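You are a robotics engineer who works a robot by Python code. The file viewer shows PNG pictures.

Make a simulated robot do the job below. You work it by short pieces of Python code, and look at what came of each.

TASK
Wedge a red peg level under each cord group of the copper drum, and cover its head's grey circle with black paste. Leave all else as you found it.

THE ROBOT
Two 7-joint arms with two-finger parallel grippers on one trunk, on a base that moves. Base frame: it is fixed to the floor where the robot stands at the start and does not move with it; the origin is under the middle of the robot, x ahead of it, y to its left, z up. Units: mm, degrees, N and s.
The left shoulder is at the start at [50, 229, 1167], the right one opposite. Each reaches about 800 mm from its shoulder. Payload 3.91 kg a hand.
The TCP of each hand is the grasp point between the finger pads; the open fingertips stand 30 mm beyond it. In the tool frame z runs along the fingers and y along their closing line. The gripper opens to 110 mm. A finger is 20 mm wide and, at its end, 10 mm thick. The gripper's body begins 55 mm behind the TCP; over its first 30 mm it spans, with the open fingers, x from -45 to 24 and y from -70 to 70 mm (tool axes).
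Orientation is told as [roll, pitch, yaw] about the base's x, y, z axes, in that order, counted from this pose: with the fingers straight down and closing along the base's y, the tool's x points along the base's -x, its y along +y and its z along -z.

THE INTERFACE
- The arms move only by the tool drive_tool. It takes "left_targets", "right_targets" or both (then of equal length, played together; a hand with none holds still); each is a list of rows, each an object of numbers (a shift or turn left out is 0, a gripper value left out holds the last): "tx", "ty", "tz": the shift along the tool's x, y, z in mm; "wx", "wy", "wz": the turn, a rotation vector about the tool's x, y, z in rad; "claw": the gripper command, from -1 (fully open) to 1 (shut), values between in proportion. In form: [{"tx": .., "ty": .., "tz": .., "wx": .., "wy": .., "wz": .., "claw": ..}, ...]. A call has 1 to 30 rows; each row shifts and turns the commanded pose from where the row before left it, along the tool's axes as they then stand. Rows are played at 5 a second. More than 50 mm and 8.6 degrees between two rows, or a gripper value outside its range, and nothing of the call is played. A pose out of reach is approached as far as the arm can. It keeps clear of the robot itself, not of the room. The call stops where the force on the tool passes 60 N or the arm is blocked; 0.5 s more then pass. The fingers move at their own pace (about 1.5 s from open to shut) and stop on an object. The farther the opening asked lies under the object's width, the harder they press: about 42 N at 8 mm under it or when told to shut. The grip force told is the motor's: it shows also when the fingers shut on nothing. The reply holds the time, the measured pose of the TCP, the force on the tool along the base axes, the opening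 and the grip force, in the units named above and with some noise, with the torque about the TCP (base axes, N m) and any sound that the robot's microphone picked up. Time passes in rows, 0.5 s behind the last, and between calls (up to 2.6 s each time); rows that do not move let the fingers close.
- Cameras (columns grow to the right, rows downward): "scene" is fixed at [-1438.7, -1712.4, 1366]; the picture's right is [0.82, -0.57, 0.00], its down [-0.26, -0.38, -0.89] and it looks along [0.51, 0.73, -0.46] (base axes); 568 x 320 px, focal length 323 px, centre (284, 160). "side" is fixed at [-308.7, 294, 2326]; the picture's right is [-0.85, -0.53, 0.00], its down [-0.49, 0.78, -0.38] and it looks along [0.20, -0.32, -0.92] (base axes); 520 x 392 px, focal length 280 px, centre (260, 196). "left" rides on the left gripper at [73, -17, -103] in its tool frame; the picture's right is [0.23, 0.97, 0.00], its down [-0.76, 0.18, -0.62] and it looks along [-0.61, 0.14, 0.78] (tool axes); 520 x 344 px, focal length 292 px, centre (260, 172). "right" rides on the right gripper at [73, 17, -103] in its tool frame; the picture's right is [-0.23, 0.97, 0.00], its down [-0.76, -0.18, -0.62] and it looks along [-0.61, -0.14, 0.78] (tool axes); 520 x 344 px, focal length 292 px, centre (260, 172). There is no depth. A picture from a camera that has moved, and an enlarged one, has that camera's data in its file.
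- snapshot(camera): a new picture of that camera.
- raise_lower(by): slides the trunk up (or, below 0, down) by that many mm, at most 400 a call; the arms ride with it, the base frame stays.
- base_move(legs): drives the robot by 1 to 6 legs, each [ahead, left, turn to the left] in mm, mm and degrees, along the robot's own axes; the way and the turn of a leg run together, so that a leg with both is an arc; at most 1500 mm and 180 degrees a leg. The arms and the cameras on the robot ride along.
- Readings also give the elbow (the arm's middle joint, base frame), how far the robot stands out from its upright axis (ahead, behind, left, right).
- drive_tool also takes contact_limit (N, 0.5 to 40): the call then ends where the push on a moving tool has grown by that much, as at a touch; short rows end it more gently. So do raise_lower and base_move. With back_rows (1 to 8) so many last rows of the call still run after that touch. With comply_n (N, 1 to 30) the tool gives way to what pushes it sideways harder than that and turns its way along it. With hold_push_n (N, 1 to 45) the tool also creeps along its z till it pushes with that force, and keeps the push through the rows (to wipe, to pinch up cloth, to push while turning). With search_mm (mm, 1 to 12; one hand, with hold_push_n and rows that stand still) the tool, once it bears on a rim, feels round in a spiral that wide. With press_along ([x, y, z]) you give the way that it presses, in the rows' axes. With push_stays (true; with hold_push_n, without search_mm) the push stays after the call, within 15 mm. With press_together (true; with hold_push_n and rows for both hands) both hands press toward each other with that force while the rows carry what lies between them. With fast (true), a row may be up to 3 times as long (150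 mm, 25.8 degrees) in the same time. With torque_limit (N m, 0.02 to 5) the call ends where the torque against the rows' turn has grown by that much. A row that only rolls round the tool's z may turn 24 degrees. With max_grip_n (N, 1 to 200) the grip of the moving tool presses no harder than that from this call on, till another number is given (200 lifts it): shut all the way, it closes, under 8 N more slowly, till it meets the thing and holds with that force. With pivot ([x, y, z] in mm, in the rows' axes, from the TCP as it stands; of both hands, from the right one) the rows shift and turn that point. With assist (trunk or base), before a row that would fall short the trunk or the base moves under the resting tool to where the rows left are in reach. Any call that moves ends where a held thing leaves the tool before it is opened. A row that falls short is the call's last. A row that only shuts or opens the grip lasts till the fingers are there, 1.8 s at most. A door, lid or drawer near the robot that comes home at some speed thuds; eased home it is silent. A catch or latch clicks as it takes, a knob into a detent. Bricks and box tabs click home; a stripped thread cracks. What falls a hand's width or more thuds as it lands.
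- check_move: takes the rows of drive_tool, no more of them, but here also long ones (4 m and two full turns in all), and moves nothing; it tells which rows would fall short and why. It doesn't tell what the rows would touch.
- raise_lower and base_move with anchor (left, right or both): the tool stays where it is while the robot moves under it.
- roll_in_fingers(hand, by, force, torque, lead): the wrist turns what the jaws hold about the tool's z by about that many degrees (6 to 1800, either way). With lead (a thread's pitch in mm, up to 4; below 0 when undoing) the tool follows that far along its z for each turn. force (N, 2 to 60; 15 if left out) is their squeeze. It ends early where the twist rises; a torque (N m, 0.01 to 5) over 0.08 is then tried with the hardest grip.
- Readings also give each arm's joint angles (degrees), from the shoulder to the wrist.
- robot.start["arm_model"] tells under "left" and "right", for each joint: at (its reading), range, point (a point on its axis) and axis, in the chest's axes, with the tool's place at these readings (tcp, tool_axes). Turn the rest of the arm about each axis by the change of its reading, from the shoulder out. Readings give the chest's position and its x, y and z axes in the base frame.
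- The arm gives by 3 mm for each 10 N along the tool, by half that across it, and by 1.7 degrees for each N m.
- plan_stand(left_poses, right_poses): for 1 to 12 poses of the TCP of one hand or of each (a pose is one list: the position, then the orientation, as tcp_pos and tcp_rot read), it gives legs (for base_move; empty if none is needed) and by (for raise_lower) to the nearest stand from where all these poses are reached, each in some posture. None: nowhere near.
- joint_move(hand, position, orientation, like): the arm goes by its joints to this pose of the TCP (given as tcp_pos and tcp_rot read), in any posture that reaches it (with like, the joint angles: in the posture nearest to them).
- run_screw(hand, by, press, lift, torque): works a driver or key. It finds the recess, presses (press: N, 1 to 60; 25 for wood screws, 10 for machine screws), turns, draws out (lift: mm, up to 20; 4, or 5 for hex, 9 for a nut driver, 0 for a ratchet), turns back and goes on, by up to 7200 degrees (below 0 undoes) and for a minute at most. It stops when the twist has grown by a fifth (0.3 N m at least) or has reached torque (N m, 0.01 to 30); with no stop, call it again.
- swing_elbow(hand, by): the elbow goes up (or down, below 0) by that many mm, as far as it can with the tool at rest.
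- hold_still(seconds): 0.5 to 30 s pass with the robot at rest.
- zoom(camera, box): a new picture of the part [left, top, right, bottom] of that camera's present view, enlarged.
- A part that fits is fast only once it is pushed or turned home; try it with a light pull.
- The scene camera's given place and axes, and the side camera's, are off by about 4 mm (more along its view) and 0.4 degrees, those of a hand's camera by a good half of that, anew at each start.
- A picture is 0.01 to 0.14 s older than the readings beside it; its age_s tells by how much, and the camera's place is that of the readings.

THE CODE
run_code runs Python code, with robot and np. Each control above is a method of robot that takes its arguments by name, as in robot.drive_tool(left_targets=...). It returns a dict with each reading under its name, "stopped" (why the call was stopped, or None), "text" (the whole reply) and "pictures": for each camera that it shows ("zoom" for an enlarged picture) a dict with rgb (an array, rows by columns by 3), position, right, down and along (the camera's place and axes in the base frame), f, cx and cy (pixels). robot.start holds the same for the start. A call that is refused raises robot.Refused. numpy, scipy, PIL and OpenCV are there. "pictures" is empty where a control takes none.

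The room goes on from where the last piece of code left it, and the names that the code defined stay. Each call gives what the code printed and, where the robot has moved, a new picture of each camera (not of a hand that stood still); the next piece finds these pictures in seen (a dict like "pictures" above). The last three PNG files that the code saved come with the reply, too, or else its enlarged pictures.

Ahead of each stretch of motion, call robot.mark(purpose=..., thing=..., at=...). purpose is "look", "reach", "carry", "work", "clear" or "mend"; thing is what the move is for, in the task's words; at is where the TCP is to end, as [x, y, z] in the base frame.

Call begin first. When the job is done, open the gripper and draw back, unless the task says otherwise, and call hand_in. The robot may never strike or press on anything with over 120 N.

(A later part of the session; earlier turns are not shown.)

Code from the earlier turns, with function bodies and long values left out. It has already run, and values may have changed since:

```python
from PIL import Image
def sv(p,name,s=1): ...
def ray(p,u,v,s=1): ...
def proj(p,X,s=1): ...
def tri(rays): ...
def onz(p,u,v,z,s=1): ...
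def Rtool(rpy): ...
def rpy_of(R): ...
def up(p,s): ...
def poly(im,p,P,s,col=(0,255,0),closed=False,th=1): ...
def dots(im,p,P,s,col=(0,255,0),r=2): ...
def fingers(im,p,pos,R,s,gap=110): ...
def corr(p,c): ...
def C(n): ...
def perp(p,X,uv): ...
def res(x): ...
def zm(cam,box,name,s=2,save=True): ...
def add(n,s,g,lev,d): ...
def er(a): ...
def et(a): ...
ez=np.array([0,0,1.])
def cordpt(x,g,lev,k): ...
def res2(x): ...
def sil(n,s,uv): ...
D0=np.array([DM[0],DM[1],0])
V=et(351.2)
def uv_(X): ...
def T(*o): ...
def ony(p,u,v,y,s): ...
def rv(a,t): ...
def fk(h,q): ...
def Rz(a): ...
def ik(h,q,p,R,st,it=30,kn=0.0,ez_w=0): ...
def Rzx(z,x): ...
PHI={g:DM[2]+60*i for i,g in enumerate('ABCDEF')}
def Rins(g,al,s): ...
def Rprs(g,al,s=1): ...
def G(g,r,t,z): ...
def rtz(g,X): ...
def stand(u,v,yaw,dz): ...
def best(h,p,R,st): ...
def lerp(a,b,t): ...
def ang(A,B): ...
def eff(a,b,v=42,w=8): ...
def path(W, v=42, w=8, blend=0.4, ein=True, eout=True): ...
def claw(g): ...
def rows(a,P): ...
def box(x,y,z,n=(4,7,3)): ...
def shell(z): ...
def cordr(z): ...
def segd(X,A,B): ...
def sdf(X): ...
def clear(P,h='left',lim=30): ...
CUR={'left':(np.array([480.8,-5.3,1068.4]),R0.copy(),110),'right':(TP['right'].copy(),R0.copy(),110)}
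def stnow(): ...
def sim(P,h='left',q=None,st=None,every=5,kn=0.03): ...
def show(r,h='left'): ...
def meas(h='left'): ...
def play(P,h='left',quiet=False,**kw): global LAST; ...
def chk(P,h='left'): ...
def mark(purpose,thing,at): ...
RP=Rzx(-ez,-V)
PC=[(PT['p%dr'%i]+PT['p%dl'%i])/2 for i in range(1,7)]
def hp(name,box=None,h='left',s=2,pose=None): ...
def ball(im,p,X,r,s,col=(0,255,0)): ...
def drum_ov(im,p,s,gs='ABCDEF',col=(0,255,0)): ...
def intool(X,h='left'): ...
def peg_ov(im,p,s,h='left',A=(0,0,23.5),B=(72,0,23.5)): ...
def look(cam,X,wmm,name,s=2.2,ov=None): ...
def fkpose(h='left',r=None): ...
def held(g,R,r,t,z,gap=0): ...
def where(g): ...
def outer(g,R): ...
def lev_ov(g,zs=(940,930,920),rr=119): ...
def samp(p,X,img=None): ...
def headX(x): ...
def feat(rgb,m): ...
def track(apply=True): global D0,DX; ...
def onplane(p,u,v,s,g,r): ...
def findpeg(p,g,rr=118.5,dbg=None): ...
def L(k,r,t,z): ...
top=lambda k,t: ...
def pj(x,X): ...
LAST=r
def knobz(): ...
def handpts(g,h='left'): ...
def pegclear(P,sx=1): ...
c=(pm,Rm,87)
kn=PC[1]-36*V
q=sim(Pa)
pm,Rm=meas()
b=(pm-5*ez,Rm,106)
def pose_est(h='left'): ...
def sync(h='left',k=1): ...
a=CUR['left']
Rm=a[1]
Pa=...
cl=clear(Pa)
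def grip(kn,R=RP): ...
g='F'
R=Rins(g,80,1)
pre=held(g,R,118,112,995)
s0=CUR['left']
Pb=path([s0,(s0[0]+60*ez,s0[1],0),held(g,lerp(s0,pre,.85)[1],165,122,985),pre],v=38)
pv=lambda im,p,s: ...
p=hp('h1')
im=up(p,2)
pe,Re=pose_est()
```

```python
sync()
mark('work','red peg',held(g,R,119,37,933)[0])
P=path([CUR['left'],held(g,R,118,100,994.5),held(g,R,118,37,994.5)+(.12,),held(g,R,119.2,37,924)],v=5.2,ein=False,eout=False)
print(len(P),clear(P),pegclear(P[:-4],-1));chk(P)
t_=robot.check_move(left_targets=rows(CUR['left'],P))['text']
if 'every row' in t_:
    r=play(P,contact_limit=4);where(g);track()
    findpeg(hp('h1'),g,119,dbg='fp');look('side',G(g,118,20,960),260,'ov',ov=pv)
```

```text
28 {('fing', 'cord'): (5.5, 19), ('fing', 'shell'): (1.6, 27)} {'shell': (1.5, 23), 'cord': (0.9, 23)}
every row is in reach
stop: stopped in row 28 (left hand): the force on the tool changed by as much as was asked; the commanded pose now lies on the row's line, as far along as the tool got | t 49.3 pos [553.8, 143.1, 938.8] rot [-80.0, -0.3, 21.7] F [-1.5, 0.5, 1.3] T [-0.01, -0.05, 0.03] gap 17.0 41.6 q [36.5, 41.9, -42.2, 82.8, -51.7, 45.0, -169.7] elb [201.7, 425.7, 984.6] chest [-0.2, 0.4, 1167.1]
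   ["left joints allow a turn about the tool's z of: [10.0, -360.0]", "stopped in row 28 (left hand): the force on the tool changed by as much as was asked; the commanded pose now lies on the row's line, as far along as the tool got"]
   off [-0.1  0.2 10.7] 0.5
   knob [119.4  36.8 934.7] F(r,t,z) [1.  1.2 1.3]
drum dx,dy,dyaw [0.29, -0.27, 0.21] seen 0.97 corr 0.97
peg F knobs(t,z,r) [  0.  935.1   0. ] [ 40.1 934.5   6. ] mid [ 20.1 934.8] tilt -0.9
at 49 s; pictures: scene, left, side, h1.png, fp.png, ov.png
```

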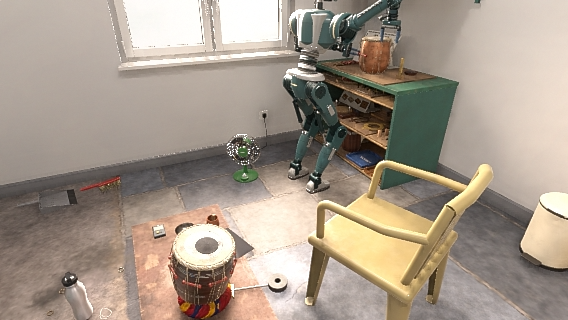

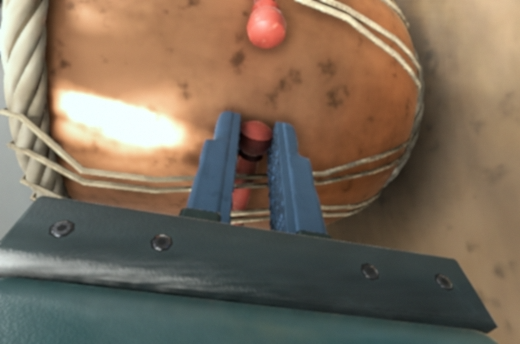

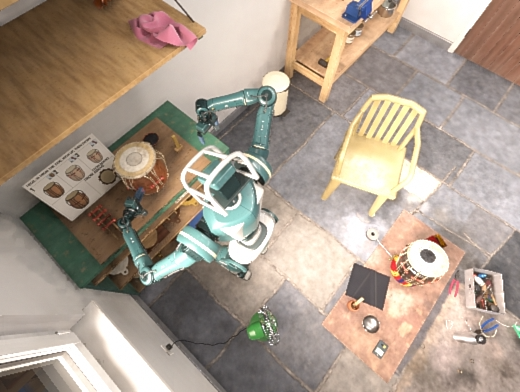

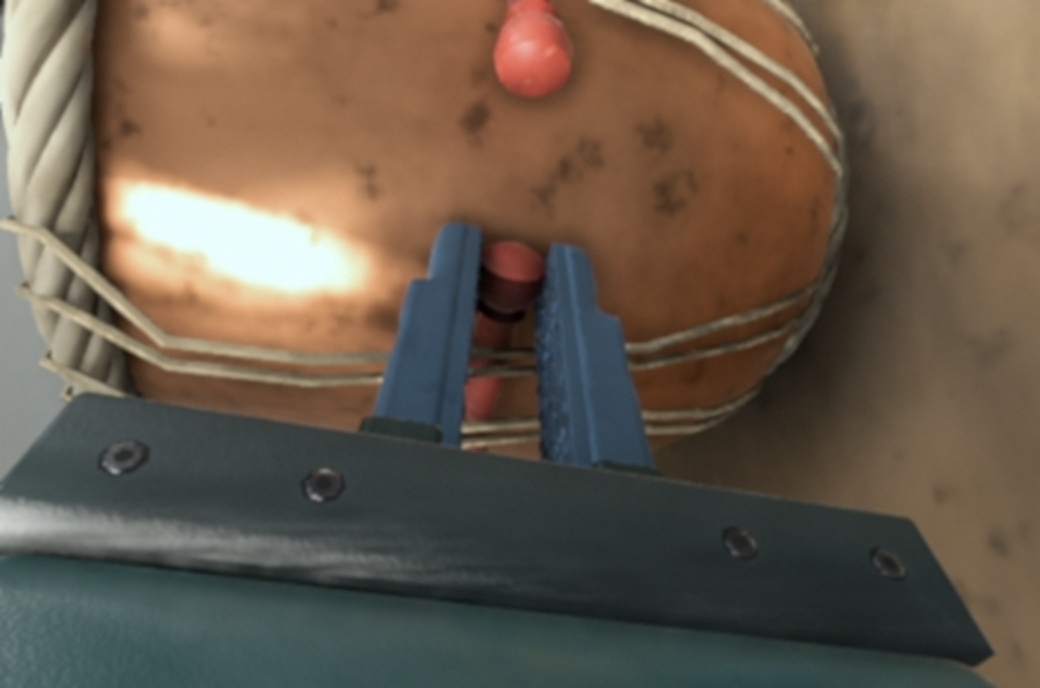

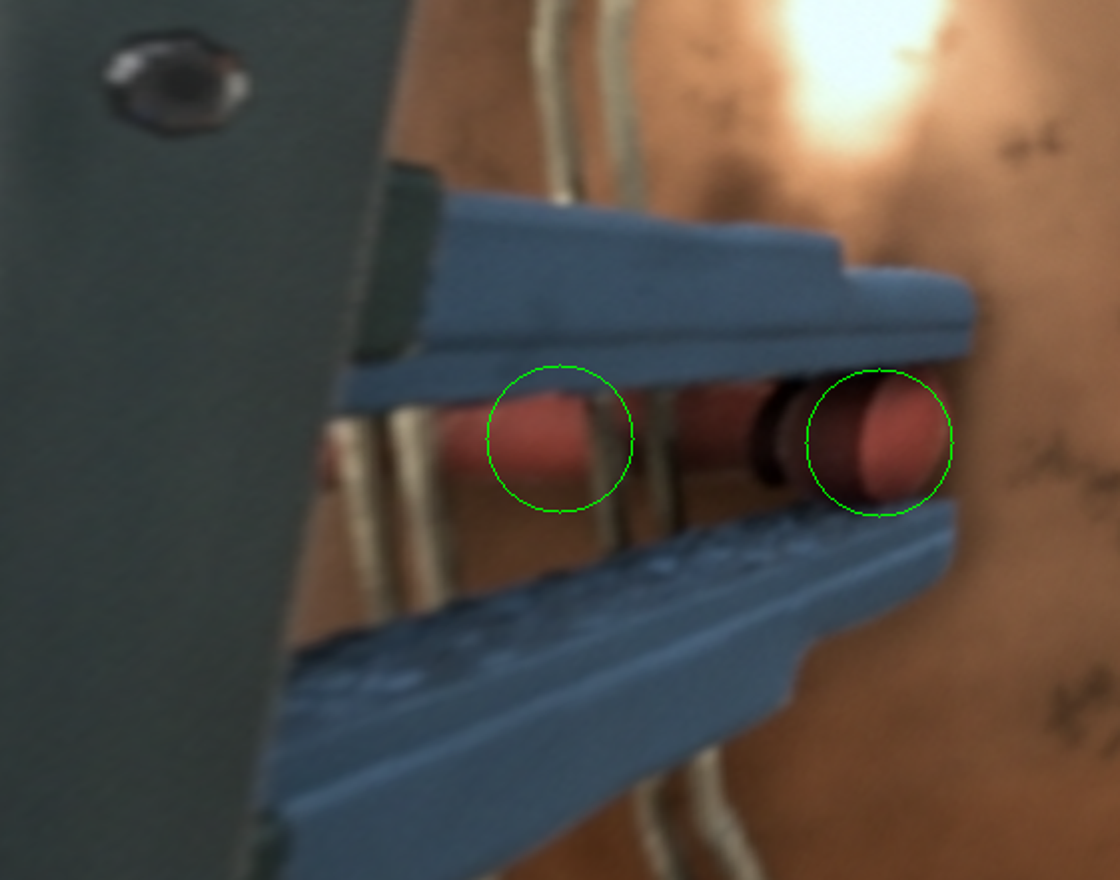

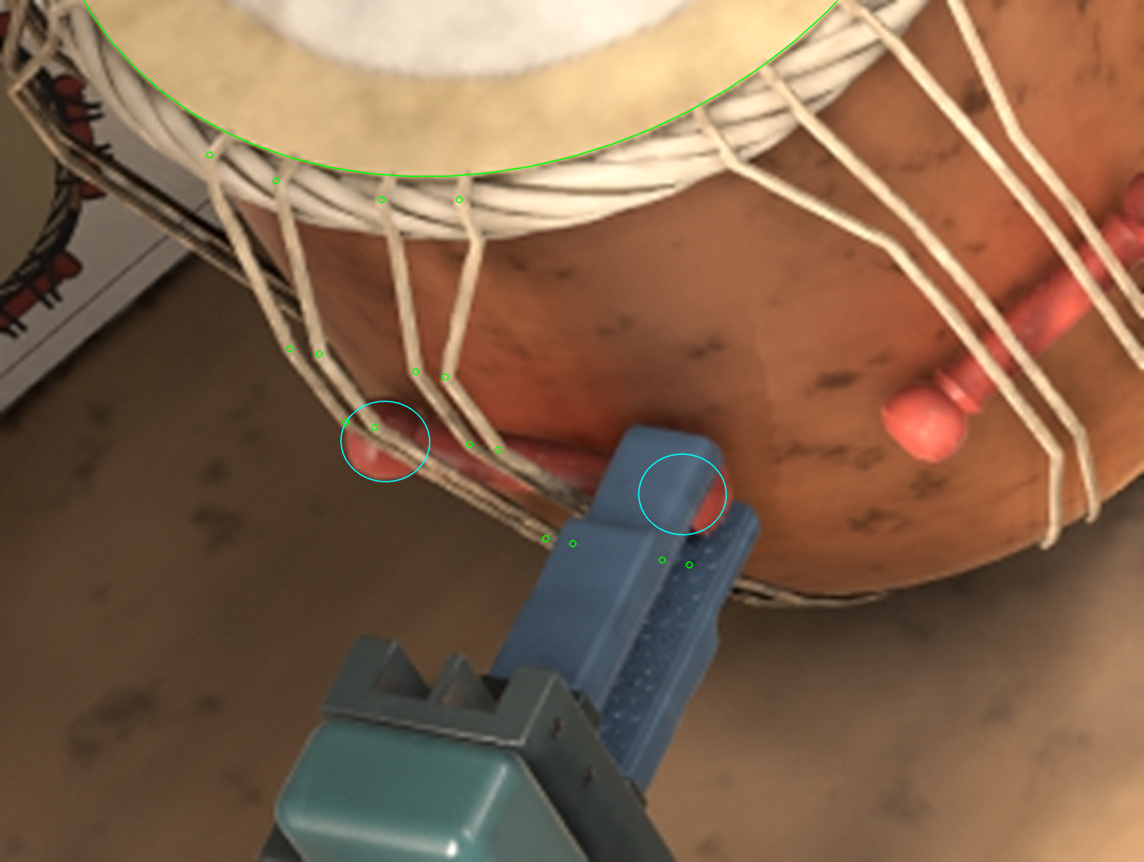

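```python
c=CUR['left']
P=path([c,(c[0]-16*ez+0.6*er(PHI[g]),c[1],0)],v=2,ein=False,eout=False)
r=play(P,contact_limit=12);where(g);track()
look('side',G(g,118,20,960),260,'ov',ov=lambda im,p,s:[ball(im,p,G(g,119,t,934),9.3,s) for t in(-36,36)])
KN=np.array([4,0,25.])
def held2(g,R,r,t,z,gap=0): return (G(g,r,t,z)-R@KN,R,gap)
for al in(34,37,40): print(al,clear([held('D',Rprs('D',al),119,0,930,87)]))
BR=np.array([633,-238.7,0]);DS=np.array([825.5,-191.9,0])
for sp in[(-430,-110,-30,100),(-425,-80,-35,100),(-425,-130,-35,100),(-420,-60,-45,100)]:
    st=stand(*sp);print(sp,st)
    tasks={'pk3':(PC[2]+40*V+25*ez,RP),'pk6':(PC[5]+40*V+25*ez,RP),'brush':(BR+925*ez,RP),'dish':(DS+935*ez,RP),'head':(D0+1181*ez,RP)}
    for g_,al,s in(('B',60,1),('C',50,1),('D',48,-1),('E',55,-1)):
        R_=Rins(g_,al,s)
        for t,z in((112,995),(41,995),(41,945)): tasks[g_+str(t)+str(z)]=held2(g_,R_,119,-s*t,z)[:2]
        tasks[g_+'p']=held(g_,Rprs(g_,42),119,0,925)[:2];tasks[g_+'h']=held(g_,Rprs(g_,42),160,0,975)[:2]
    for k,(p,R_) in tasks.items():
        b=best('left',p,R_,st);print('  ',k,'mg %.0f err %.0f'%(-b[1],b[3]),b[2].round(),end=';')
    print()
```

```text
stop: stopped in row 6 (left hand): the force on the tool changed by as much as was asked; the commanded pose now lies on the row's line, as far along as the tool got | t 51.1 pos [553.2, 142.9, 937.5] rot [-80.2, -0.6, 21.2] F [-2.4, 1.8, 3.5] T [0.0, -0.09, 0.0] gap 17.0 42.2 q [35.4, 40.6, -39.9, 82.2, -53.5, 46.5, -169.7] elb [201.8, 420.4, 975.9] chest [-0.5, 0.5, 1167.0]
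   ["left joints allow a turn about the tool's z of: [10.0, -360.0]", "stopped in row 6 (left hand): the force on the tool changed by as much as was asked; the commanded pose now lies on the row's line, as far along as the tool got"]
   off [-0.4 -0.8 14.7] 0.6
   knob [119.4  37.6 933.5] F(r,t,z) [2.6 1.6 3.5]
drum dx,dy,dyaw [0.29, -0.28, 0.21] seen 0.97 corr 0.97
34 {('fing', 'shell'): (3.1, 0), ('fing', 'cord'): (24.0, 0), ('body', 'shell'): (20.5, 0), ('body', 'cord'): (3.6, 0), ('cam', 'sheet'): (5.6, 0)}
37 {('fing', 'shell'): (3.2, 0), ('fing', 'cord'): (24.0, 0), ('body', 'shell'): (25.4, 0), ('body', 'cord'): (7.2, 0), ('wrist', 'sheet'): (23.2, 0), ('cam', 'sheet'): (5.4, 0)}
40 {('fing', 'shell'): (3.3, 0), ('fing', 'cord'): (24.0, 0), ('body', 'cord'): (10.7, 0), ('wrist', 'sheet'): (14.2, 0), ('cam', 'sheet'): (6.6, 0)}
(-430, -110, -30, 100) [ 198.4  -19.1  -38.8 1267. ]
   pk3 mg 45 err 0 [  23.  102. -100.   89.  -50.   18. -104.];   pk6 mg 58 err 0 [  25.   89.  -82.   64.  -57.   40. -101.];   brush mg 40 err 0 [  77.   26.  -99.   87. -102.   75.    3.];   dish mg 39 err 0 [ 77.  28. -93.  52. -94.  76. -36.];   head mg 12 err 0 [111.  79. -90. 129. -73. 103.  -8.];   B112995 mg 15 err 0 [  98.   -7. -132.  125.  -71.   98.  125.];   B41995 mg 13 err 0 [ 101.   -2. -134.  116.  -75.  101.  110.];   B41945 mg 12 err 0 [  91.   -2. -135.  110.  -83.  103.  111.];   Bp mg 18 err 0 [  91.   14. -128.  113.  -97.   97.   11.];   Bh mg 19 err 0 [ 100.    7. -125.  112.  -85.   96.   11.];   C112995 mg 10 err 0 [  94.   14. -122.   77.  -55.  105.  116.];   C41995 mg 6 err 0 [  94.   19. -124.   71.  -61.  109.  106.];   C41945 mg 8 err 0 [  86.   17. -121.   66.  -66.  107.  105.];   Cp mg 12 err 0 [  83.   25. -116.   67.  -76.  103.   11.];   Ch mg 8 err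 0 [  89.   19. -118.   59.  -70.  107.    7.];   D112995 mg 1 err 0 [  84.   59. -110.   51.  -60.  114.  -69.];   D41995 mg 3 err 0 [  84.   52. -109.   52.  -55.  112.  -61.];   D41945 mg 6 err 0 [  76.   48. -106.   45.  -58.  109.  -66.];   Dp mg 13 err 0 [  75.   47. -102.   51.  -61.  102.   32.];   Dh mg 4 err 0 [  81.   40. -105.   35.  -59.  111.   25.];   E112995 mg 38 err 0 [ 42. 109. -87.  98. -23.  75. -45.];   E41995 mg 37 err 0 [ 43.  99. -79.  90. -27.  78. -35.];   E41945 mg 40 err 0 [ 37.  93. -79.  84. -25.  75. -41.];   Ep mg 48 err 0 [ 44.  89. -79.  87. -42.  67.  64.];   Eh mg 37 err 0 [ 50.  93. -77.  82. -42.  78.  64.];
(-425, -80, -35, 100) [ 207.9    9.8  -43.8 1267. ]
   pk3 mg 38 err 0 [  27.  105. -109.   95.  -46.   12. -104.];   pk6 mg 52 err 0 [  23.   95.  -89.   73.  -49.   32. -100.];   brush mg 40 err 0 [  76.   28.  -98.   87. -102.   75.    6.];   dish mg 40 err 0 [ 76.  33. -93.  57. -94.  75. -31.];   head mg 11 err 0 [110.  81. -87. 132. -72. 104.  -1.];   B112995 mg 16 err 0 [  98.   -7. -131.  122.  -67.   98.  125.];   B41995 mg 14 err 0 [ 101.   -2. -133.  114.  -72.  101.  112.];   B41945 mg 12 err 0 [  91.   -1. -134.  108.  -80.  103.  113.];   Bp mg 18 err 0 [  90.   15. -127.  111.  -94.   97.   13.];   Bh mg 19 err 0 [  99.    8. -125.  111.  -82.   96.   13.];   C112995 mg 10 err 0 [  94.   16. -122.   77.  -53.  105.  119.];   C41995 mg 7 err 0 [  93.   22. -123.   73.  -59.  108.  110.];   C41945 mg 8 err 0 [  86.   20. -120.   67.  -64.  107.  108.];   Cp mg 13 err 0 [  83.   28. -115.   70.  -74.  102.   15.];   Ch mg 8 err 0 [  89.   22. -117.   61.  -69.  107.   11.];   D112995 mg 3 err 0 [  83.   67. -106.   60.  -59.  112.  -63.];   D41995 mg 5 err 0 [  83.   59. -106.   60.  -55.  110.  -55.];   D41945 mg 9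 err 0 [  75.   56. -103.   54.  -57.  106.  -60.];   Dp mg 16 err 0 [  74.   53. -100.   59.  -60.   99.   37.];   Dh mg 8 err 0 [  81.   48. -104.   46.  -58.  107.   32.];   E112995 mg 33 err 0 [ 38. 114. -91. 104. -18.  69. -49.];   E41995 mg 42 err 0 [ 44. 105. -85.  96. -23.  72. -37.];   E41945 mg 46 err 0 [ 33.  99. -83.  91. -19.  69. -45.];   Ep mg 51 err 0 [ 40.  95. -80.  93. -37.  60.  62.];   Eh mg 44 err 0 [ 47.  99. -80.  89. -37.  71.  63.];
(-425, -130, -35, 100) [ 200.3  -39.6  -43.8 1267. ]
   pk3 mg 16 err 0 [  53.  107. -131.   85.  -41.   20. -117.];   pk6 mg 54 err 0 [  18.   92.  -90.   61.  -32.   36. -118.];   brush mg 40 err 0 [  75.   38.  -98.   97. -104.   75.    7.];   dish mg 40 err 0 [ 75.  42. -92.  66. -95.  75. -31.];   head mg 8 err 0 [ 91.  91. -67. 134. -72. 107. -10.];   B112995 mg 13 err 0 [  97.   -3. -134.  131.  -71.   95.  132.];   B41995 mg 12 err 0 [ 101.    3. -135.  124.  -75.   99.  117.];   B41945 mg 10 err 0 [  90.    5. -137.  117.  -83.  102.  118.];   Bp mg 17 err 0 [  89.   23. -129.  120. -100.   98.   17.];   Bh mg 19 err 0 [  99.   14. -127.  121.  -86.   96.   18.];   C112995 mg 13 err 0 [  95.   25. -122.   89.  -57.  102.  122.];   C41995 mg 8 err 0 [  95.   31. -123.   83.  -62.  107.  112.];   C41945 mg 10 err 0 [  87.   30. -121.   78.  -68.  105.  110.];   Cp mg 14 err 0 [  83.   37. -115.   79.  -78.  101.   16.];   Ch mg 10 err 0 [  91.   32. -118.   72.  -71.  105.   13.];   D112995 mg 1 err 0 [  82.   71. -106.   58.  -63.  114.  -69.];   D41995 mg 4 err 0 [  83.   65. -106.   61.  -58.  111.  -60.];   D41945 mg 8 err 0 [  75.   61. -103.   55.  -59.  107.  -64.];   Dp mg 15 err 0 [ 72.  59. -99.  61. -62. 100.  33.];   Dh mg 7 err 0 [  81.   55. -105.   49.  -60.  108.   28.];   E112995 mg 33 err 0 [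 35. 114. -93.  96. -15.  76. -58.];   E41995 mg 37 err 0 [ 39. 106. -85.  89. -19.  78. -46.];   E41945 mg 40 err 0 [ 30. 100. -84.  84. -16.  75. -52.];   Ep mg 49 err 0 [ 38.  98. -82.  87. -32.  64.  53.];   Eh mg 40 err 0 [ 44. 101. -81.  83. -34.  75.  54.];
(-420, -60, -45, 100) [ 215.9   28.8  -53.8 1267. ]
   pk3 mg 5 err 0 [  59.  116. -142.   96.  -54.   11. -102.];   pk6 mg 21 err 0 [  47.  102. -126.   77.  -30.   25. -114.];   brush mg 40 err 0 [  75.   40.  -97.   95. -104.   75.   13.];   dish mg 41 err 0 [ 74.  49. -91.  69. -95.  74. -24.];   head mg 6 err 0 [ 88.  93. -62. 138. -70. 107.   3.];   B112995 mg 16 err 0 [  97.   -2. -131.  124.  -64.   95.  131.];   B41995 mg 13 err 0 [ 100.    5. -134.  117.  -69.  100.  118.];   B41945 mg 13 err 0 [  90.    6. -134.  111.  -77.  101.  118.];   Bp mg 18 err 0 [  89.   24. -126.  116.  -94.   97.   20.];   Bh mg 19 err 0 [  98.   16. -125.  115.  -81.   96.   20.];   C112995 mg 13 err 0 [  93.   28. -120.   86.  -54.  102.  126.];   C41995 mg 9 err 0 [  94.   35. -121.   82.  -59.  106.  117.];   C41945 mg 11 err 0 [  86.   34. -118.   77.  -64.  104.  115.];   Cp mg 14 err 0 [  82.   42. -112.   79.  -75.  101.   21.];   Ch mg 10 err 0 [  90.   37. -116.   72.  -69.  105.   18.];   D112995 mg 5 err 0 [ 68.  84. -90.  71. -60. 110. -58.];   D41995 mg 8 err 0 [ 75.  76. -96.  72. -57. 107. -50.];   D41945 mg 12 err 0 [ 68.  72. -95.  66. -57. 103. -55.];   Dp mg 20 err 0 [ 66.  69. -92.  70. -61.  95.  41.];   Dh mg 11 err 0 [ 78.  66. -99.  61. -59. 104.  38.];   E112995 mg 25 err 0 [  33.  122. -102.  107.   -7.   66.  -65.];   E41995 mg 31 err 0 [ 39. 116. -95. 101. -11.  68. -51.];   E41945 mg 40 err 0 [ 27. 107. -93.  95.  -3.  64. -61.];   Ep mg 41 err 0 [ 36. 106. -90.  98. -22.  52.  50.];   Eh mg 35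 err 0 [ 45. 112. -91.  95. -26.  64.  53.];
at 51 s; pictures: scene, side, ov.png
```

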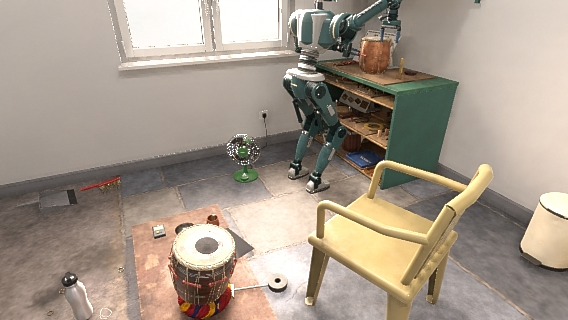

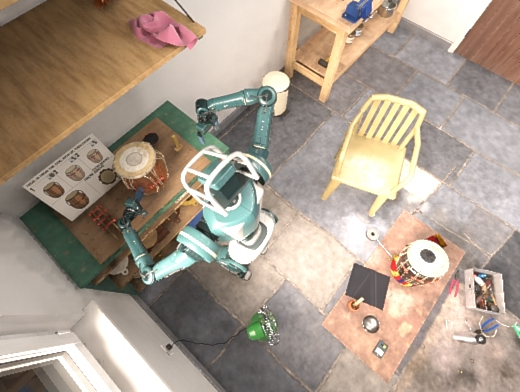

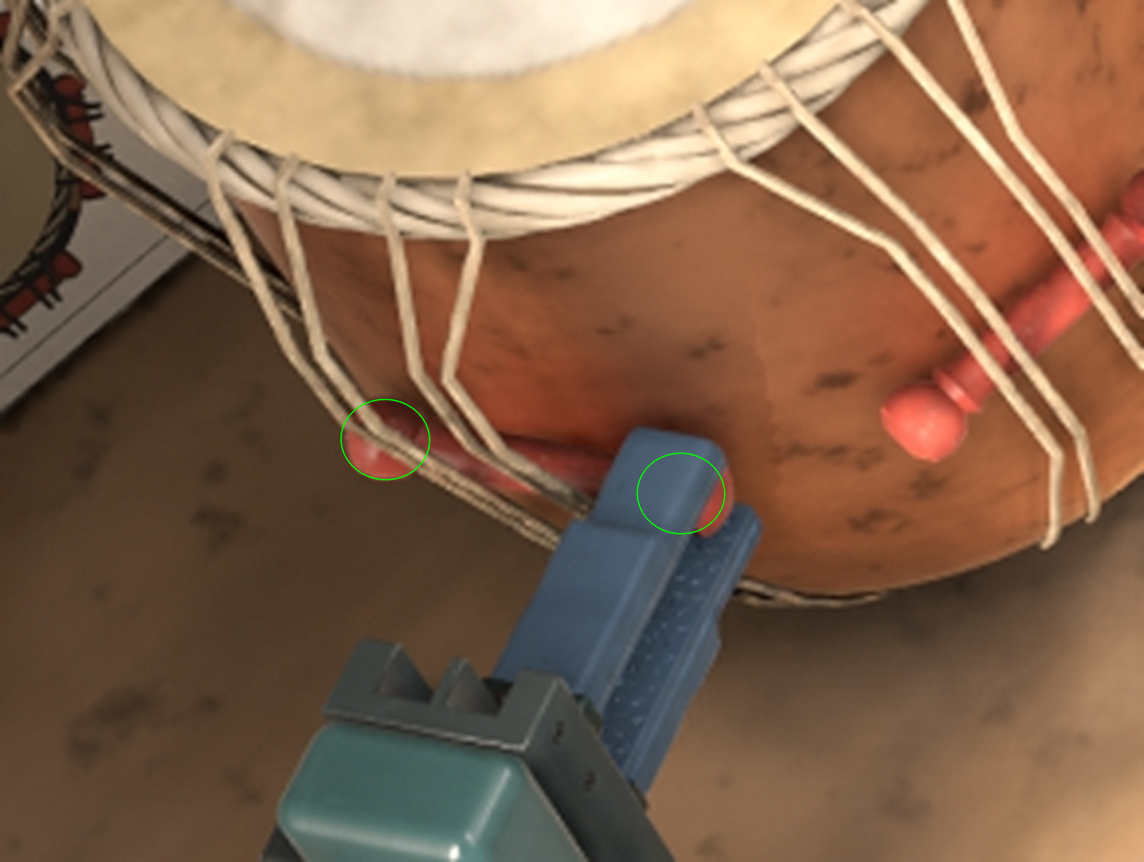

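```python
c=CUR['left'];kn=PC[2]+40*V
mark('clear','red peg',c[0]-45*c[1][:,2])
a=(c[0]+2*ez,c[1],30)
r=play([a,a,a]);sync()
mark('reach','red peg',kn+25*ez)
a=CUR['left'];hov=(np.array([585,345,905.]),RP,32)
P=path([a,(a[0]-50*a[1][:,2],a[1],30,.3),hov],v=38)
print(len(P),clear(P));sim(P)
t_=robot.check_move(left_targets=rows(CUR['left'],P))['text'];print(t_)
if 'every row' in t_: r=play(P)
track()
def seat_ov(gs): return lambda im,p,s:[ball(im,p,G(g,119,t,934),9.3,s) for t in(-36,36) for g in gs]
look('side',G('F',118,30,950),260,'ov',ov=seat_ov('AF'));look('scene',G('A',118,0,950),220,'sv',ov=seat_ov('AF'))
```

```text
stop: None | t 51.7 pos [553.1, 140.7, 938.5] rot [-80.1, 0.1, 21.2] F [0.2, 0.0, 0.0] T [0.01, 0.0, 0.02] gap 30.7 0.0 q [35.7, 40.7, -40.2, 82.4, -53.6, 46.4, -168.6] elb [204.0, 422.5, 977.5] chest [-0.1, 0.4, 1167.0]
   ['left_mean force: [0.26, 0.08, 0.2]', 'right_mean force: [-0.02, 0.3, 0.12]', "left joints allow a turn about the tool's z of: [10.0, -360.0]"]
   off [-0.1 -2.2 -1. ] 0.7
16 {('fing', 'shell'): (15.5, 0), ('fing', 'cord'): (8.6, 0)}
   4 [  37.9   53.8  -41.5   90.2  -70.9   46.4 -136.5] e0 elb [ 180.   472.  1023.3] clr 177
   9 [ 58.2  53.6 -57.9  84.6 -96.   65.5 -94.8] e0 elb [ 222.6  469.2 1071.8] clr 187
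   14 [  73.2   40.8  -71.9   60.7 -103.7   88.1  -82.2] e0 elb [ 287.4  418.3 1101.8] clr 157
   15 [  74.4   39.7  -73.6   58.2 -103.4   89.   -82. ] e0 elb [ 292.2  413.2 1105.1] clr 156
every row is in reach
stop: None | t 55.4 pos [583.9, 347.3, 906.3] rot [0.0, -0.2, 81.2] F [0.7, -0.1, 0.3] T [-0.02, 0.01, 0.03] gap 30.7 0.0 q [74.4, 40.2, -73.5, 58.7, -103.4, 89.2, -82.0] elb [290.4, 414.0, 1105.2] chest [-0.2, 0.5, 1167.0]
   ["left joints allow a turn about the tool's z of: [90.0, -260.0]"]
   off [-1.1  2.3  1.3] 0.2
drum dx,dy,dyaw [0.29, -0.28, 0.21] seen 0.98 corr 0.97
at 55 s; pictures: scene, left, side, ov.png, sv.png
```

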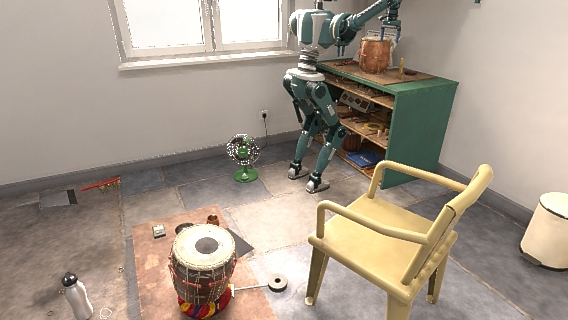

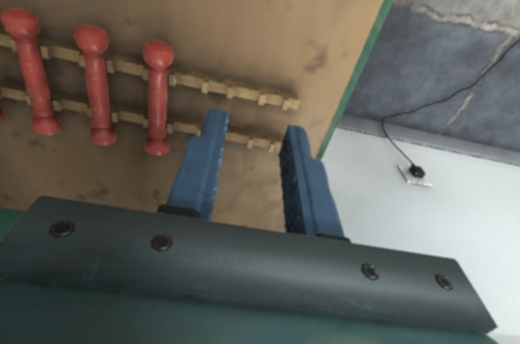

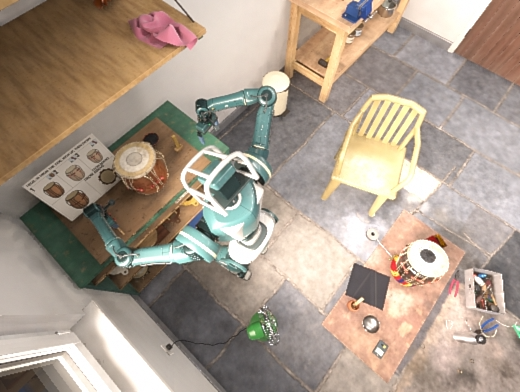

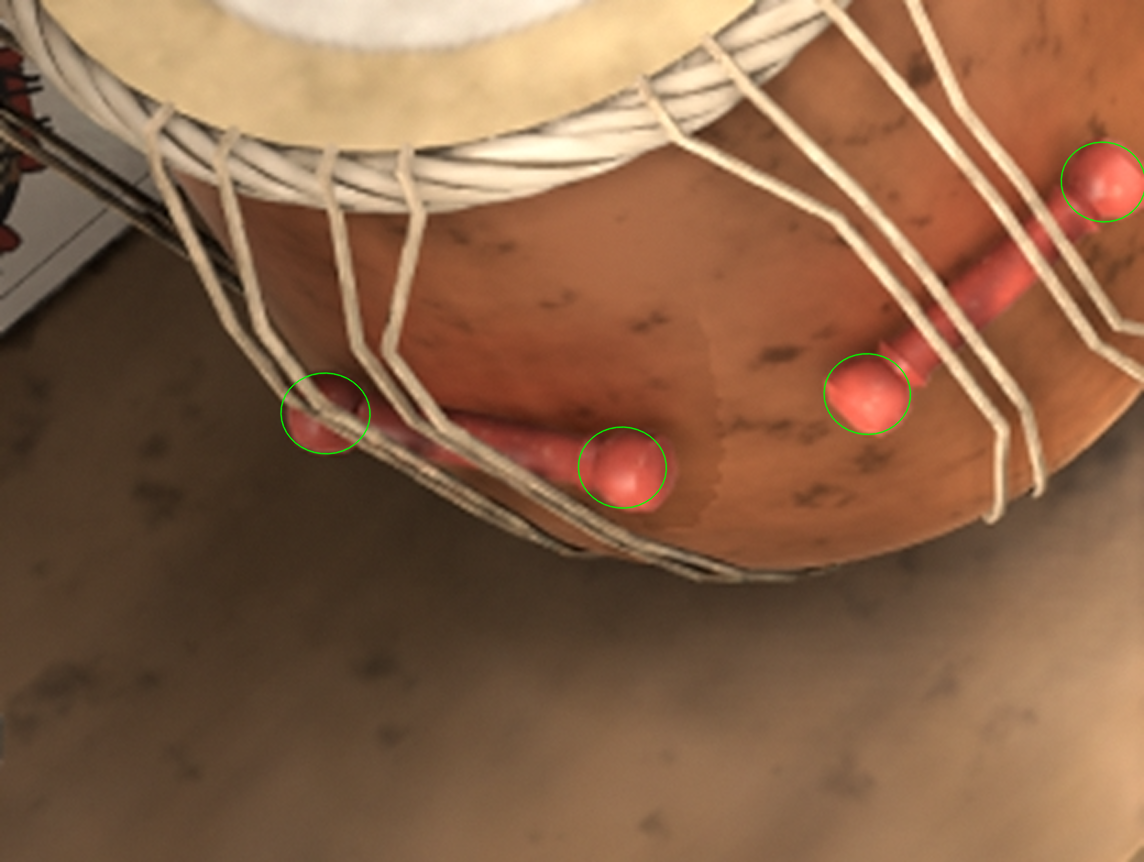

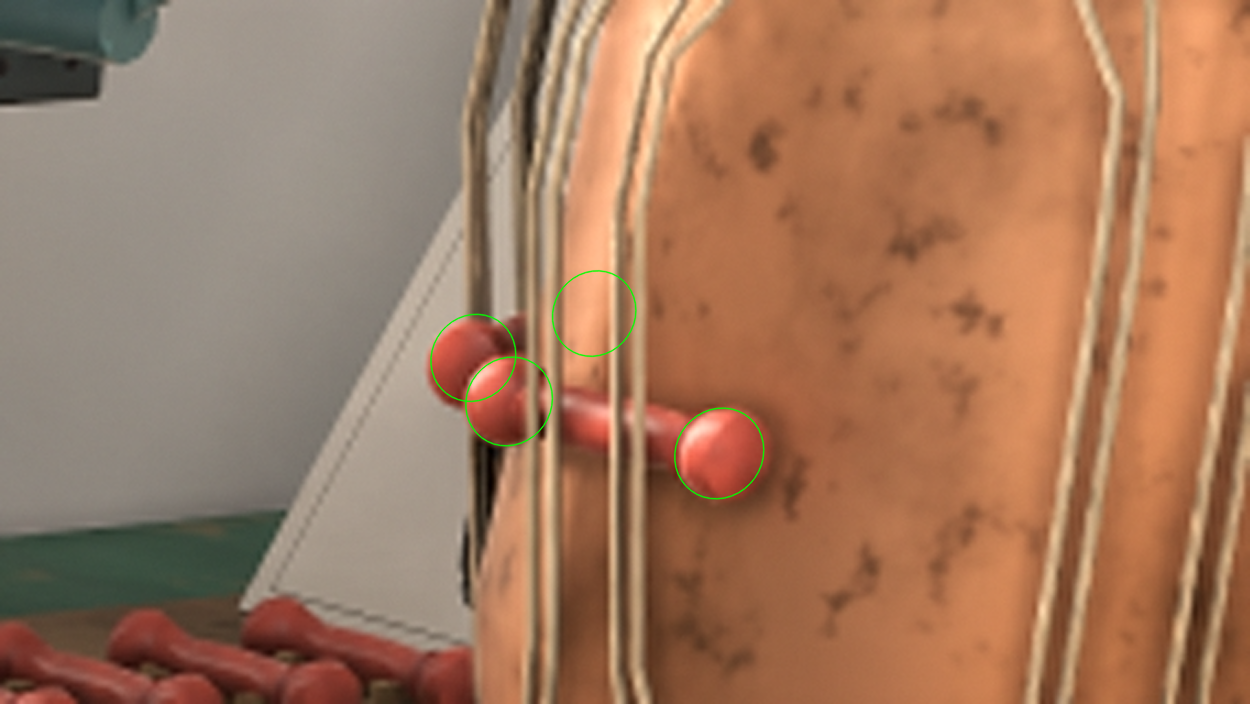

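```python
st2=stand(-427,-100,-35,100);th=st2[2];v=Rz(-th/2)@np.r_[st2[:2],0]/(np.sin(np.radians(th/2))/np.radians(th/2));print(st2,v)
sync();q=np.array(LAST['left_joint angles']);c=CUR['left']
for s_ in np.linspace(0,1,6): q,e,J=ik('left',q,c[0],c[1],[0,0,0,1167+100*s_],8,kn=.03)
print(q,e)
for s_ in np.linspace(0,1,16)[1:]:
    q,e,J=ik('left',q,c[0],c[1],[st2[0]*s_,st2[1]*s_,th*s_,1267],8,kn=.03)
print(q,e,J[3])
if e<1:
    mark('reach','red peg',kn+25*ez)
    LAST=robot.raise_lower(by=100,anchor='left');show(LAST)
    if not LAST['stopped']:
        LAST=robot.base_move(legs=[[float(v[0]),float(v[1]),float(th)]],anchor='left');show(LAST);print(LAST['robot x, y, heading'],LAST['chest axes'],LAST['right_tcp_pos'])
    sync();print(meas()[0],fkpose()[0])
p=hp('h1');im=up(p,2)
for c in PC:
    for sg in(-1,1): ball(im,p,c+sg*36*V,9.3,2)
Image.fromarray(im).save('h1.png');track();zm('scene',[260,0,480,200],'sx',2.2)
```

```text
[ 202.9   -9.7  -43.8 1267. ] [196.6  68.3   0. ]
[  68.1   35.4  -79.8   48.5 -101.8   76.3  -85.8] 0.0006159341465811789
[  32.9  122.3 -112.5  120.2 -102.    13.6  -54.8] 0.004878421632106759 [ 522.2  378.  1389. ]
stop: None | t 57.4 pos [584.9, 345.8, 905.2] rot [0.0, 0.0, 80.9] F [-0.3, 0.2, 0.4] T [0.02, 0.04, -0.03] gap 30.7 0.0 q [66.8, 34.8, -76.6, 48.0, -104.1, 77.2, -86.5] elb [298.5, 391.0, 1165.4] chest [1.9, 0.1, 1266.3]
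stop: stopped in leg 1: the robot was blocked (the scanner: something stands in the base's way); the commanded pose is now the measured one | t 65.2 pos [592.2, 337.5, 906.0] rot [-0.2, -0.2, 80.0] F [0.1, -0.7, 0.5] T [0.0, -0.03, 0.02] gap 30.7 0.1 q [38.8, 109.4, -90.7, 115.3, -98.2, 38.5, -56.4] elb [443.9, 448.1, 1334.3] chest [150.6, 8.4, 1267.9]
   ['stops so far: 1', "stopped in leg 1: the robot was blocked (the scanner: something stands in the base's way); the commanded pose is now the measured one"]
[149.9, 4.7, -33.8] [[0.8321, -0.5546, 0.0], [0.5546, 0.8321, 0.0], [0.0, 0.0, 1.0]] [304.0, -448.0, 1206.7]
[592.2 337.5 906. ] [590.3 337.9 907. ]
drum dx,dy,dyaw [0.3, -0.31, 0.19] seen 0.97 corr 0.95
at 65 s; pictures: scene, right, left, side, h1.png, sx.png
```

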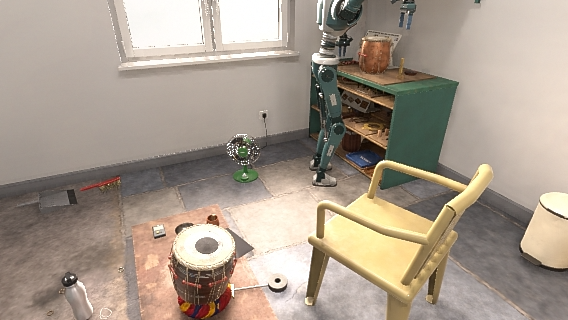

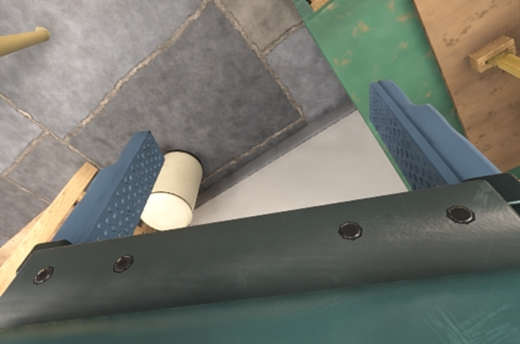

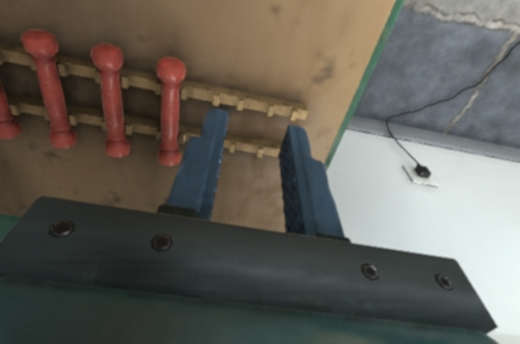

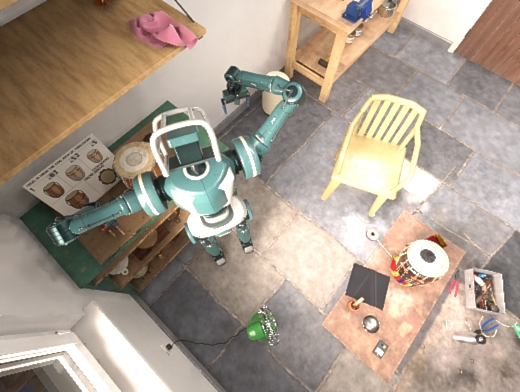

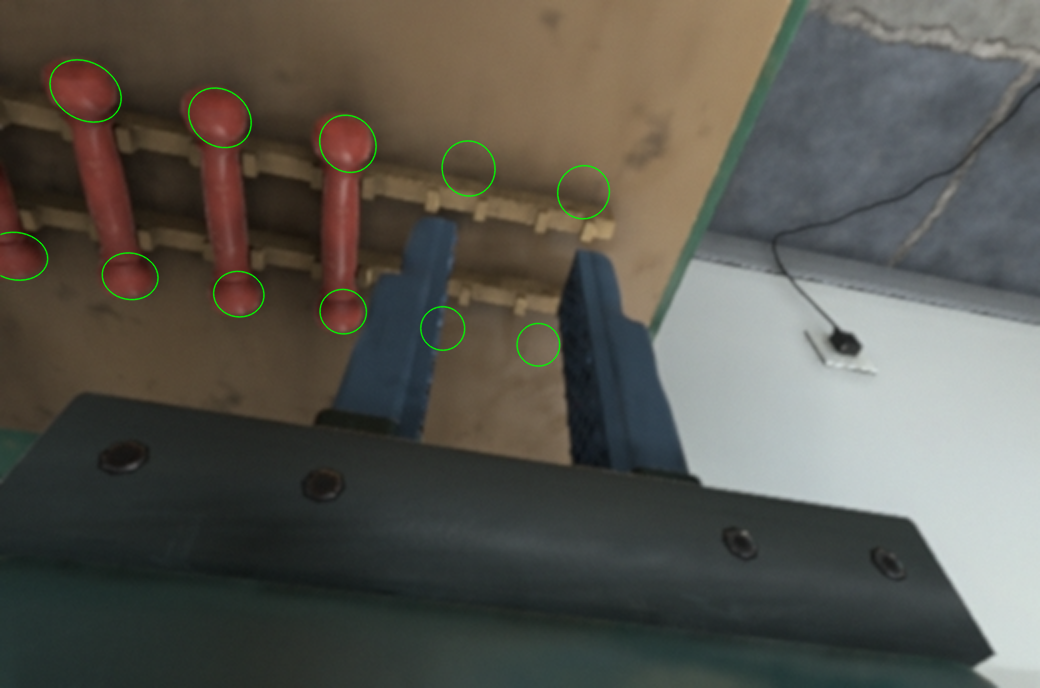

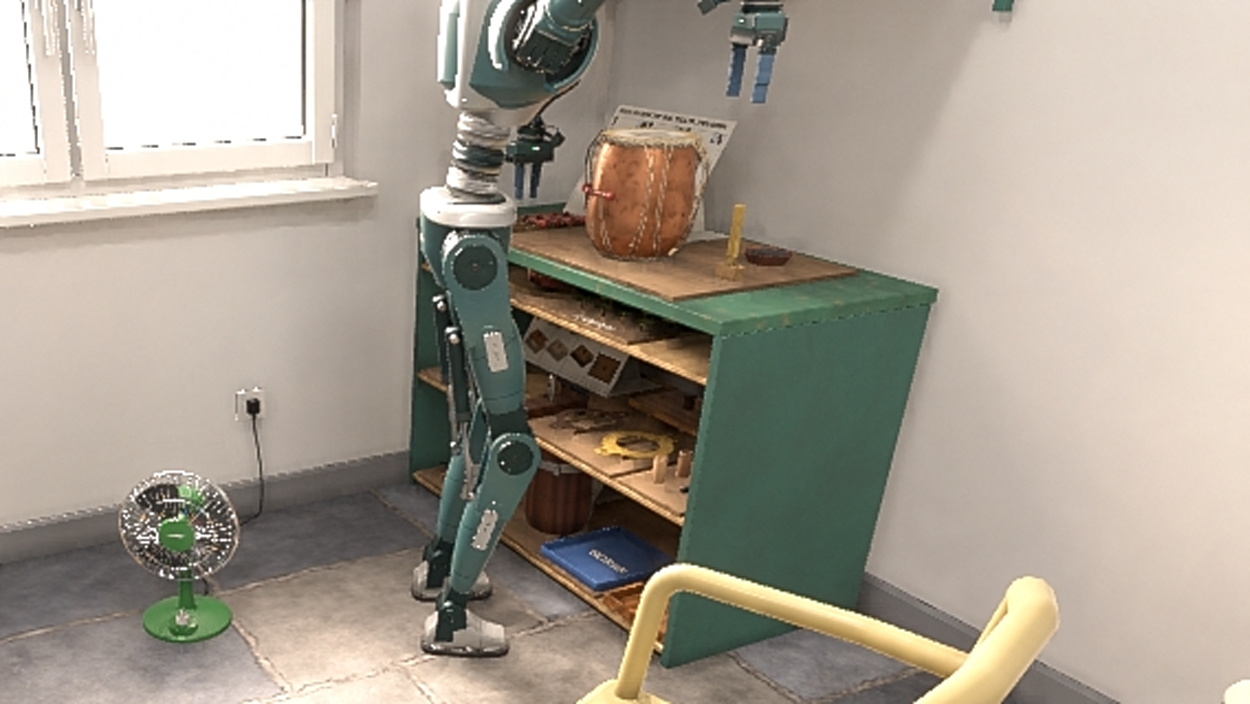

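```python
print(LAST['stands out'],uv_(LAST['chest position']))
def evalst(st,groups,extra=True):
    tasks={'pk3':(PC[2]+40*V+25*ez,RP),'pk4':(PC[3]+40*V+25*ez,RP),'pk5':(PC[4]+40*V+25*ez,RP),'pk6r':(PC[5]-40*V+25*ez,RP)}
    if extra: tasks.update({'brush':(BR+925*ez,RP),'dish':(DS+935*ez,RP),'head':(D0+1181*ez,RP)})
    for g_,al,s,d,ap in groups:
        R_=Rins(g_,al,s)
        for t,z in((116,995),(45,995),(45,945)): tasks[g_+str(t)+'_'+str(z)]=held(g_,R_,119,d*t,z)[:2]
        tasks[g_+'p']=held(g_,Rprs(g_,ap),119,0,922)[:2];tasks[g_+'h']=held(g_,Rprs(g_,ap),160,0,975)[:2]
    for k,(p,R_) in tasks.items():
        b=best('left',p,R_,st);print(' ',k,'%.0f/%.0f(j4 %.0f)'%(-b[1],b[3],b[2][3]),end=';')
    print()
evalst(stnow(),(('B',60,1,-1,45),('C',42,1,-1,37),('E',58,-1,1,45)))
for sp in[(-485,-80,-45,100),(-485,-50,-55,100),(-485,-90,-55,100),(-485,-20,-65,100),(-485,-50,-55,70)]:
    print(sp);evalst(stand(*sp),(('C',48,1,-1,42),('D',40,-1,-1,37)))
```

```text
[427.0, 295.0, 579.0, 546.0] [-481.4  -90.1 1267.9]
  pk3 52/0(j4 84);  pk4 58/0(j4 75);  pk5 63/0(j4 65);  pk6r 61/0(j4 66);  brush 36/0(j4 64);  dish 17/31(j4 19);  head 17/0(j4 114);  B116_995 13/0(j4 116);  B45_995 11/0(j4 105);  B45_945 9/0(j4 99);  Bp 16/0(j4 97);  Bh 16/0(j4 97);  C116_995 8/0(j4 62);  C45_995 5/0(j4 53);  C45_945 7/0(j4 46);  Cp 11/0(j4 41);  Ch 3/0(j4 21);  E116_995 32/0(j4 86);  E45_995 28/0(j4 74);  E45_945 30/0(j4 67);  Ep 37/0(j4 67);  Eh 27/0(j4 62);
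(-485, -80, -45, 100)
  pk3 7/0(j4 84);  pk4 9/0(j4 76);  pk5 10/0(j4 67);  pk6r 51/0(j4 73);  brush 41/0(j4 87);  dish 40/0(j4 49);  head 9/0(j4 127);  C116_995 9/0(j4 80);  C45_995 6/0(j4 73);  C45_945 8/0(j4 68);  Cp 12/0(j4 66);  Ch 7/0(j4 58);  D116_995 9/0(j4 46);  D45_995 9/0(j4 54);  D45_945 13/0(j4 48);  Dp 17/0(j4 53);  Dh 8/0(j4 37);
(-485, -50, -55, 100)
  pk3 5/0(j4 85);  pk4 9/0(j4 78);  pk5 11/0(j4 70);  pk6r 15/0(j4 77);  brush 41/0(j4 92);  dish 41/0(j4 58);  head 13/0(j4 131);  C116_995 10/0(j4 85);  C45_995 6/0(j4 79);  C45_945 9/0(j4 74);  Cp 12/0(j4 72);  Ch 7/0(j4 65);  D116_995 12/0(j4 56);  D45_995 11/0(j4 62);  D45_945 16/0(j4 57);  Dp 21/0(j4 61);  Dh 10/0(j4 49);
(-485, -90, -55, 100)
  pk3 5/0(j4 76);  pk4 7/0(j4 69);  pk5 9/0(j4 60);  pk6r 12/0(j4 69);  brush 42/0(j4 99);  dish 42/0(j4 64);  head 13/0(j4 131);  C116_995 9/0(j4 93);  C45_995 5/0(j4 87);  C45_945 9/0(j4 82);  Cp 13/0(j4 79);  Ch 7/0(j4 73);  D116_995 12/0(j4 60);  D45_995 10/0(j4 64);  D45_945 16/0(j4 59);  Dp 21/0(j4 61);  Dh 10/0(j4 50);
(-485, -20, -65, 100)
  pk3 36/0(j4 85);  pk4 3/0(j4 79);  pk5 4/0(j4 71);  pk6r 10/0(j4 78);  brush 43/0(j4 96);  dish 43/0(j4 64);  head 11/0(j4 133);  C116_995 9/0(j4 90);  C45_995 5/0(j4 84);  C45_945 9/0(j4 79);  Cp 13/0(j4 77);  Ch 7/0(j4 71);  D116_995 14/0(j4 62);  D45_995 14/0(j4 68);  D45_945 20/0(j4 63);  Dp 27/0(j4 66);  Dh 14/0(j4 55);
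(-485, -50, -55, 70)
  pk3 8/0(j4 89);  pk4 11/0(j4 83);  pk5 15/0(j4 75);  pk6r 23/0(j4 81);  brush 38/0(j4 95);  dish 38/0(j4 61);  head 16/0(j4 128);  C116_995 8/0(j4 88);  C45_995 3/0(j4 82);  C45_945 7/0(j4 78);  Cp 10/0(j4 76);  Ch 5/0(j4 68);  D116_995 9/0(j4 58);  D45_995 8/0(j4 64);  D45_945 13/0(j4 61);  Dp 18/0(j4 64);  Dh 7/0(j4 52);
at 65 s; pictures: none, as the robot has not moved
```

```python
for al in(60,64,68,72): print(al,clear([held2('E',Rins('E',al,-1),119.2,39,933.5)]))
def pickpath(kn,via=()):
    return path([CUR['left']]+list(via)+[(kn+70*ez,RP,32),(kn+25*ez,RP,32)],v=38)
kn=PC[2]+40*V;Pa=pickpath(kn);print(clear(Pa));q=sim(Pa,every=20)
g='E';R=Rins(g,70,-1);pre=held2(g,R,118,112,995);s0=(kn+25*ez,RP,0)
Pb=path([s0,(s0[0]+60*ez,RP,0),held2(g,lerp(s0,pre,.85)[1],160,122,985),pre],v=38)
Pc=path([pre,held2(g,R,118,39,995)])+path([held2(g,R,118,39,995),held2(g,R,119,39,922)])
print(len(Pb),clear(Pb+Pc));sim(Pb+Pc,q=q,every=4);chk(Pa+Pb+Pc)
```

```text
60 {('fing', 'shell'): (0.1, 0), ('fing', 'cord'): (11.6, 0)}
64 {('fing', 'shell'): (1.1, 0), ('fing', 'cord'): (12.1, 0)}
68 {('fing', 'shell'): (2.2, 0), ('fing', 'cord'): (11.6, 0)}
72 {('fing', 'shell'): (3.3, 0), ('fing', 'cord'): (11.5, 0)}
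{('fing', 'board'): (14.8, 5)}
   5 [ 35.7  94.6 -93.   84.1 -74.5  34.1 -83.8] e0 elb [ 489.3  431.  1271.2] clr 180
15 {('fing', 'board'): (29.5, 0), ('fing', 'cord'): (9.9, 18), ('fing', 'shell'): (1.3, 22)}
   3 [ 38.5 100.5 -81.9  88.  -67.6  57.2 -79. ] e0 elb [ 473.8  438.7 1298.5] clr 213
   7 [ 40.7  92.1 -74.3  76.7 -51.9  83.9 -65.2] e0 elb [ 500.   423.7 1265.3] clr 180
   11 [ 40.6  86.4 -72.8  71.  -31.3  95.8 -46.4] e0 elb [ 515.6  410.5 1242.4] clr 153
   15 [ 38.7  84.6 -72.8  73.8 -20.7  93.  -37.7] e0 elb [ 519.1  406.5 1233.9] clr 147
   19 [ 44.2  72.8 -70.7  60.4 -25.7  97.1 -33. ] e0 elb [ 548.6  367.2 1193.9] clr 96
   22 [ 41.6  64.5 -72.8  48.1 -26.9  98.8 -40.3] e0 elb [ 557.5  338.3 1159.1] clr 66
every row is in reach
at 65 s; pictures: scene, side
```

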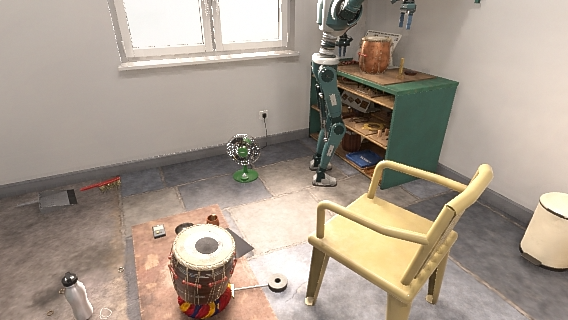

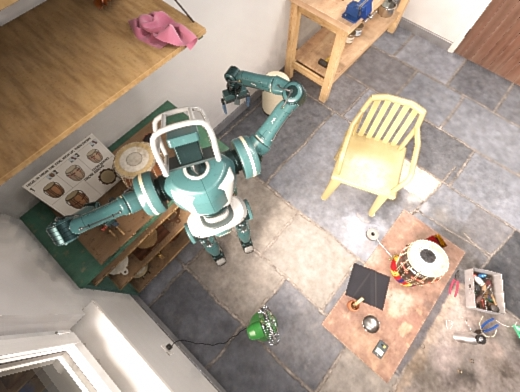

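```python
def grip(kn,R=RP):
    sync();print('  grip err',kn+25*ez-CUR['left'][0]);r=play([(kn+25*ez,R,CUR['left'][2]),(kn+25*ez,R,0)]);sync(k=.6);return r
r=play(Pa)
if not r['stopped']: r=grip(kn)
print(intool(PC[2]+36*V),intool(PC[2]-36*V))
pv=lambda im,p,s:(peg_ov(im,p,s,A=KN,B=KN+[72,0,0]),drum_ov(im,p,s,g))
p=hp('h1');im=up(p,2);peg_ov(im,p,2,A=KN,B=KN+[72,0,0])
for c in PC[3:]: ball(im,p,c+36*V,9.3,2)
Image.fromarray(im).save('h1.png')
```

```text
stop: None | t 66.8 pos [661.1, 404.1, 835.8] rot [0.0, 0.2, 81.1] F [0.1, 0.5, -0.3] T [0.0, 0.02, 0.02] gap 30.7 0.0 q [37.9, 94.7, -95.0, 84.5, -75.0, 34.2, -83.6] elb [489.3, 433.5, 1270.1] chest [150.7, 8.4, 1267.9]
   ["left joints allow a turn about the tool's z of: [90.0, -250.0]", 'stops so far: 1']
   off [-0.1 -0.8 -0. ] 0.2
  grip err [ 0.9  0.4 -0. ]
stop: None | t 67.7 pos [661.1, 404.8, 836.0] rot [0.0, 0.1, 81.1] F [0.8, -1.0, -0.1] T [0.02, 0.02, -0.03] gap 17.3 42.3 q [37.9, 94.7, -95.0, 84.4, -74.8, 34.3, -83.8] elb [490.1, 429.7, 1269.8] chest [150.6, 8.4, 1267.9]
   ["left joints allow a turn about the tool's z of: [90.0, -250.0]", 'stops so far: 1']
   off [-0.1 -0.1  0.2] 0.1
[ 4.  -0.6 25.1] [76.  -0.7 25.2]
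at 68 s; pictures: scene, left, side, h1.png
```

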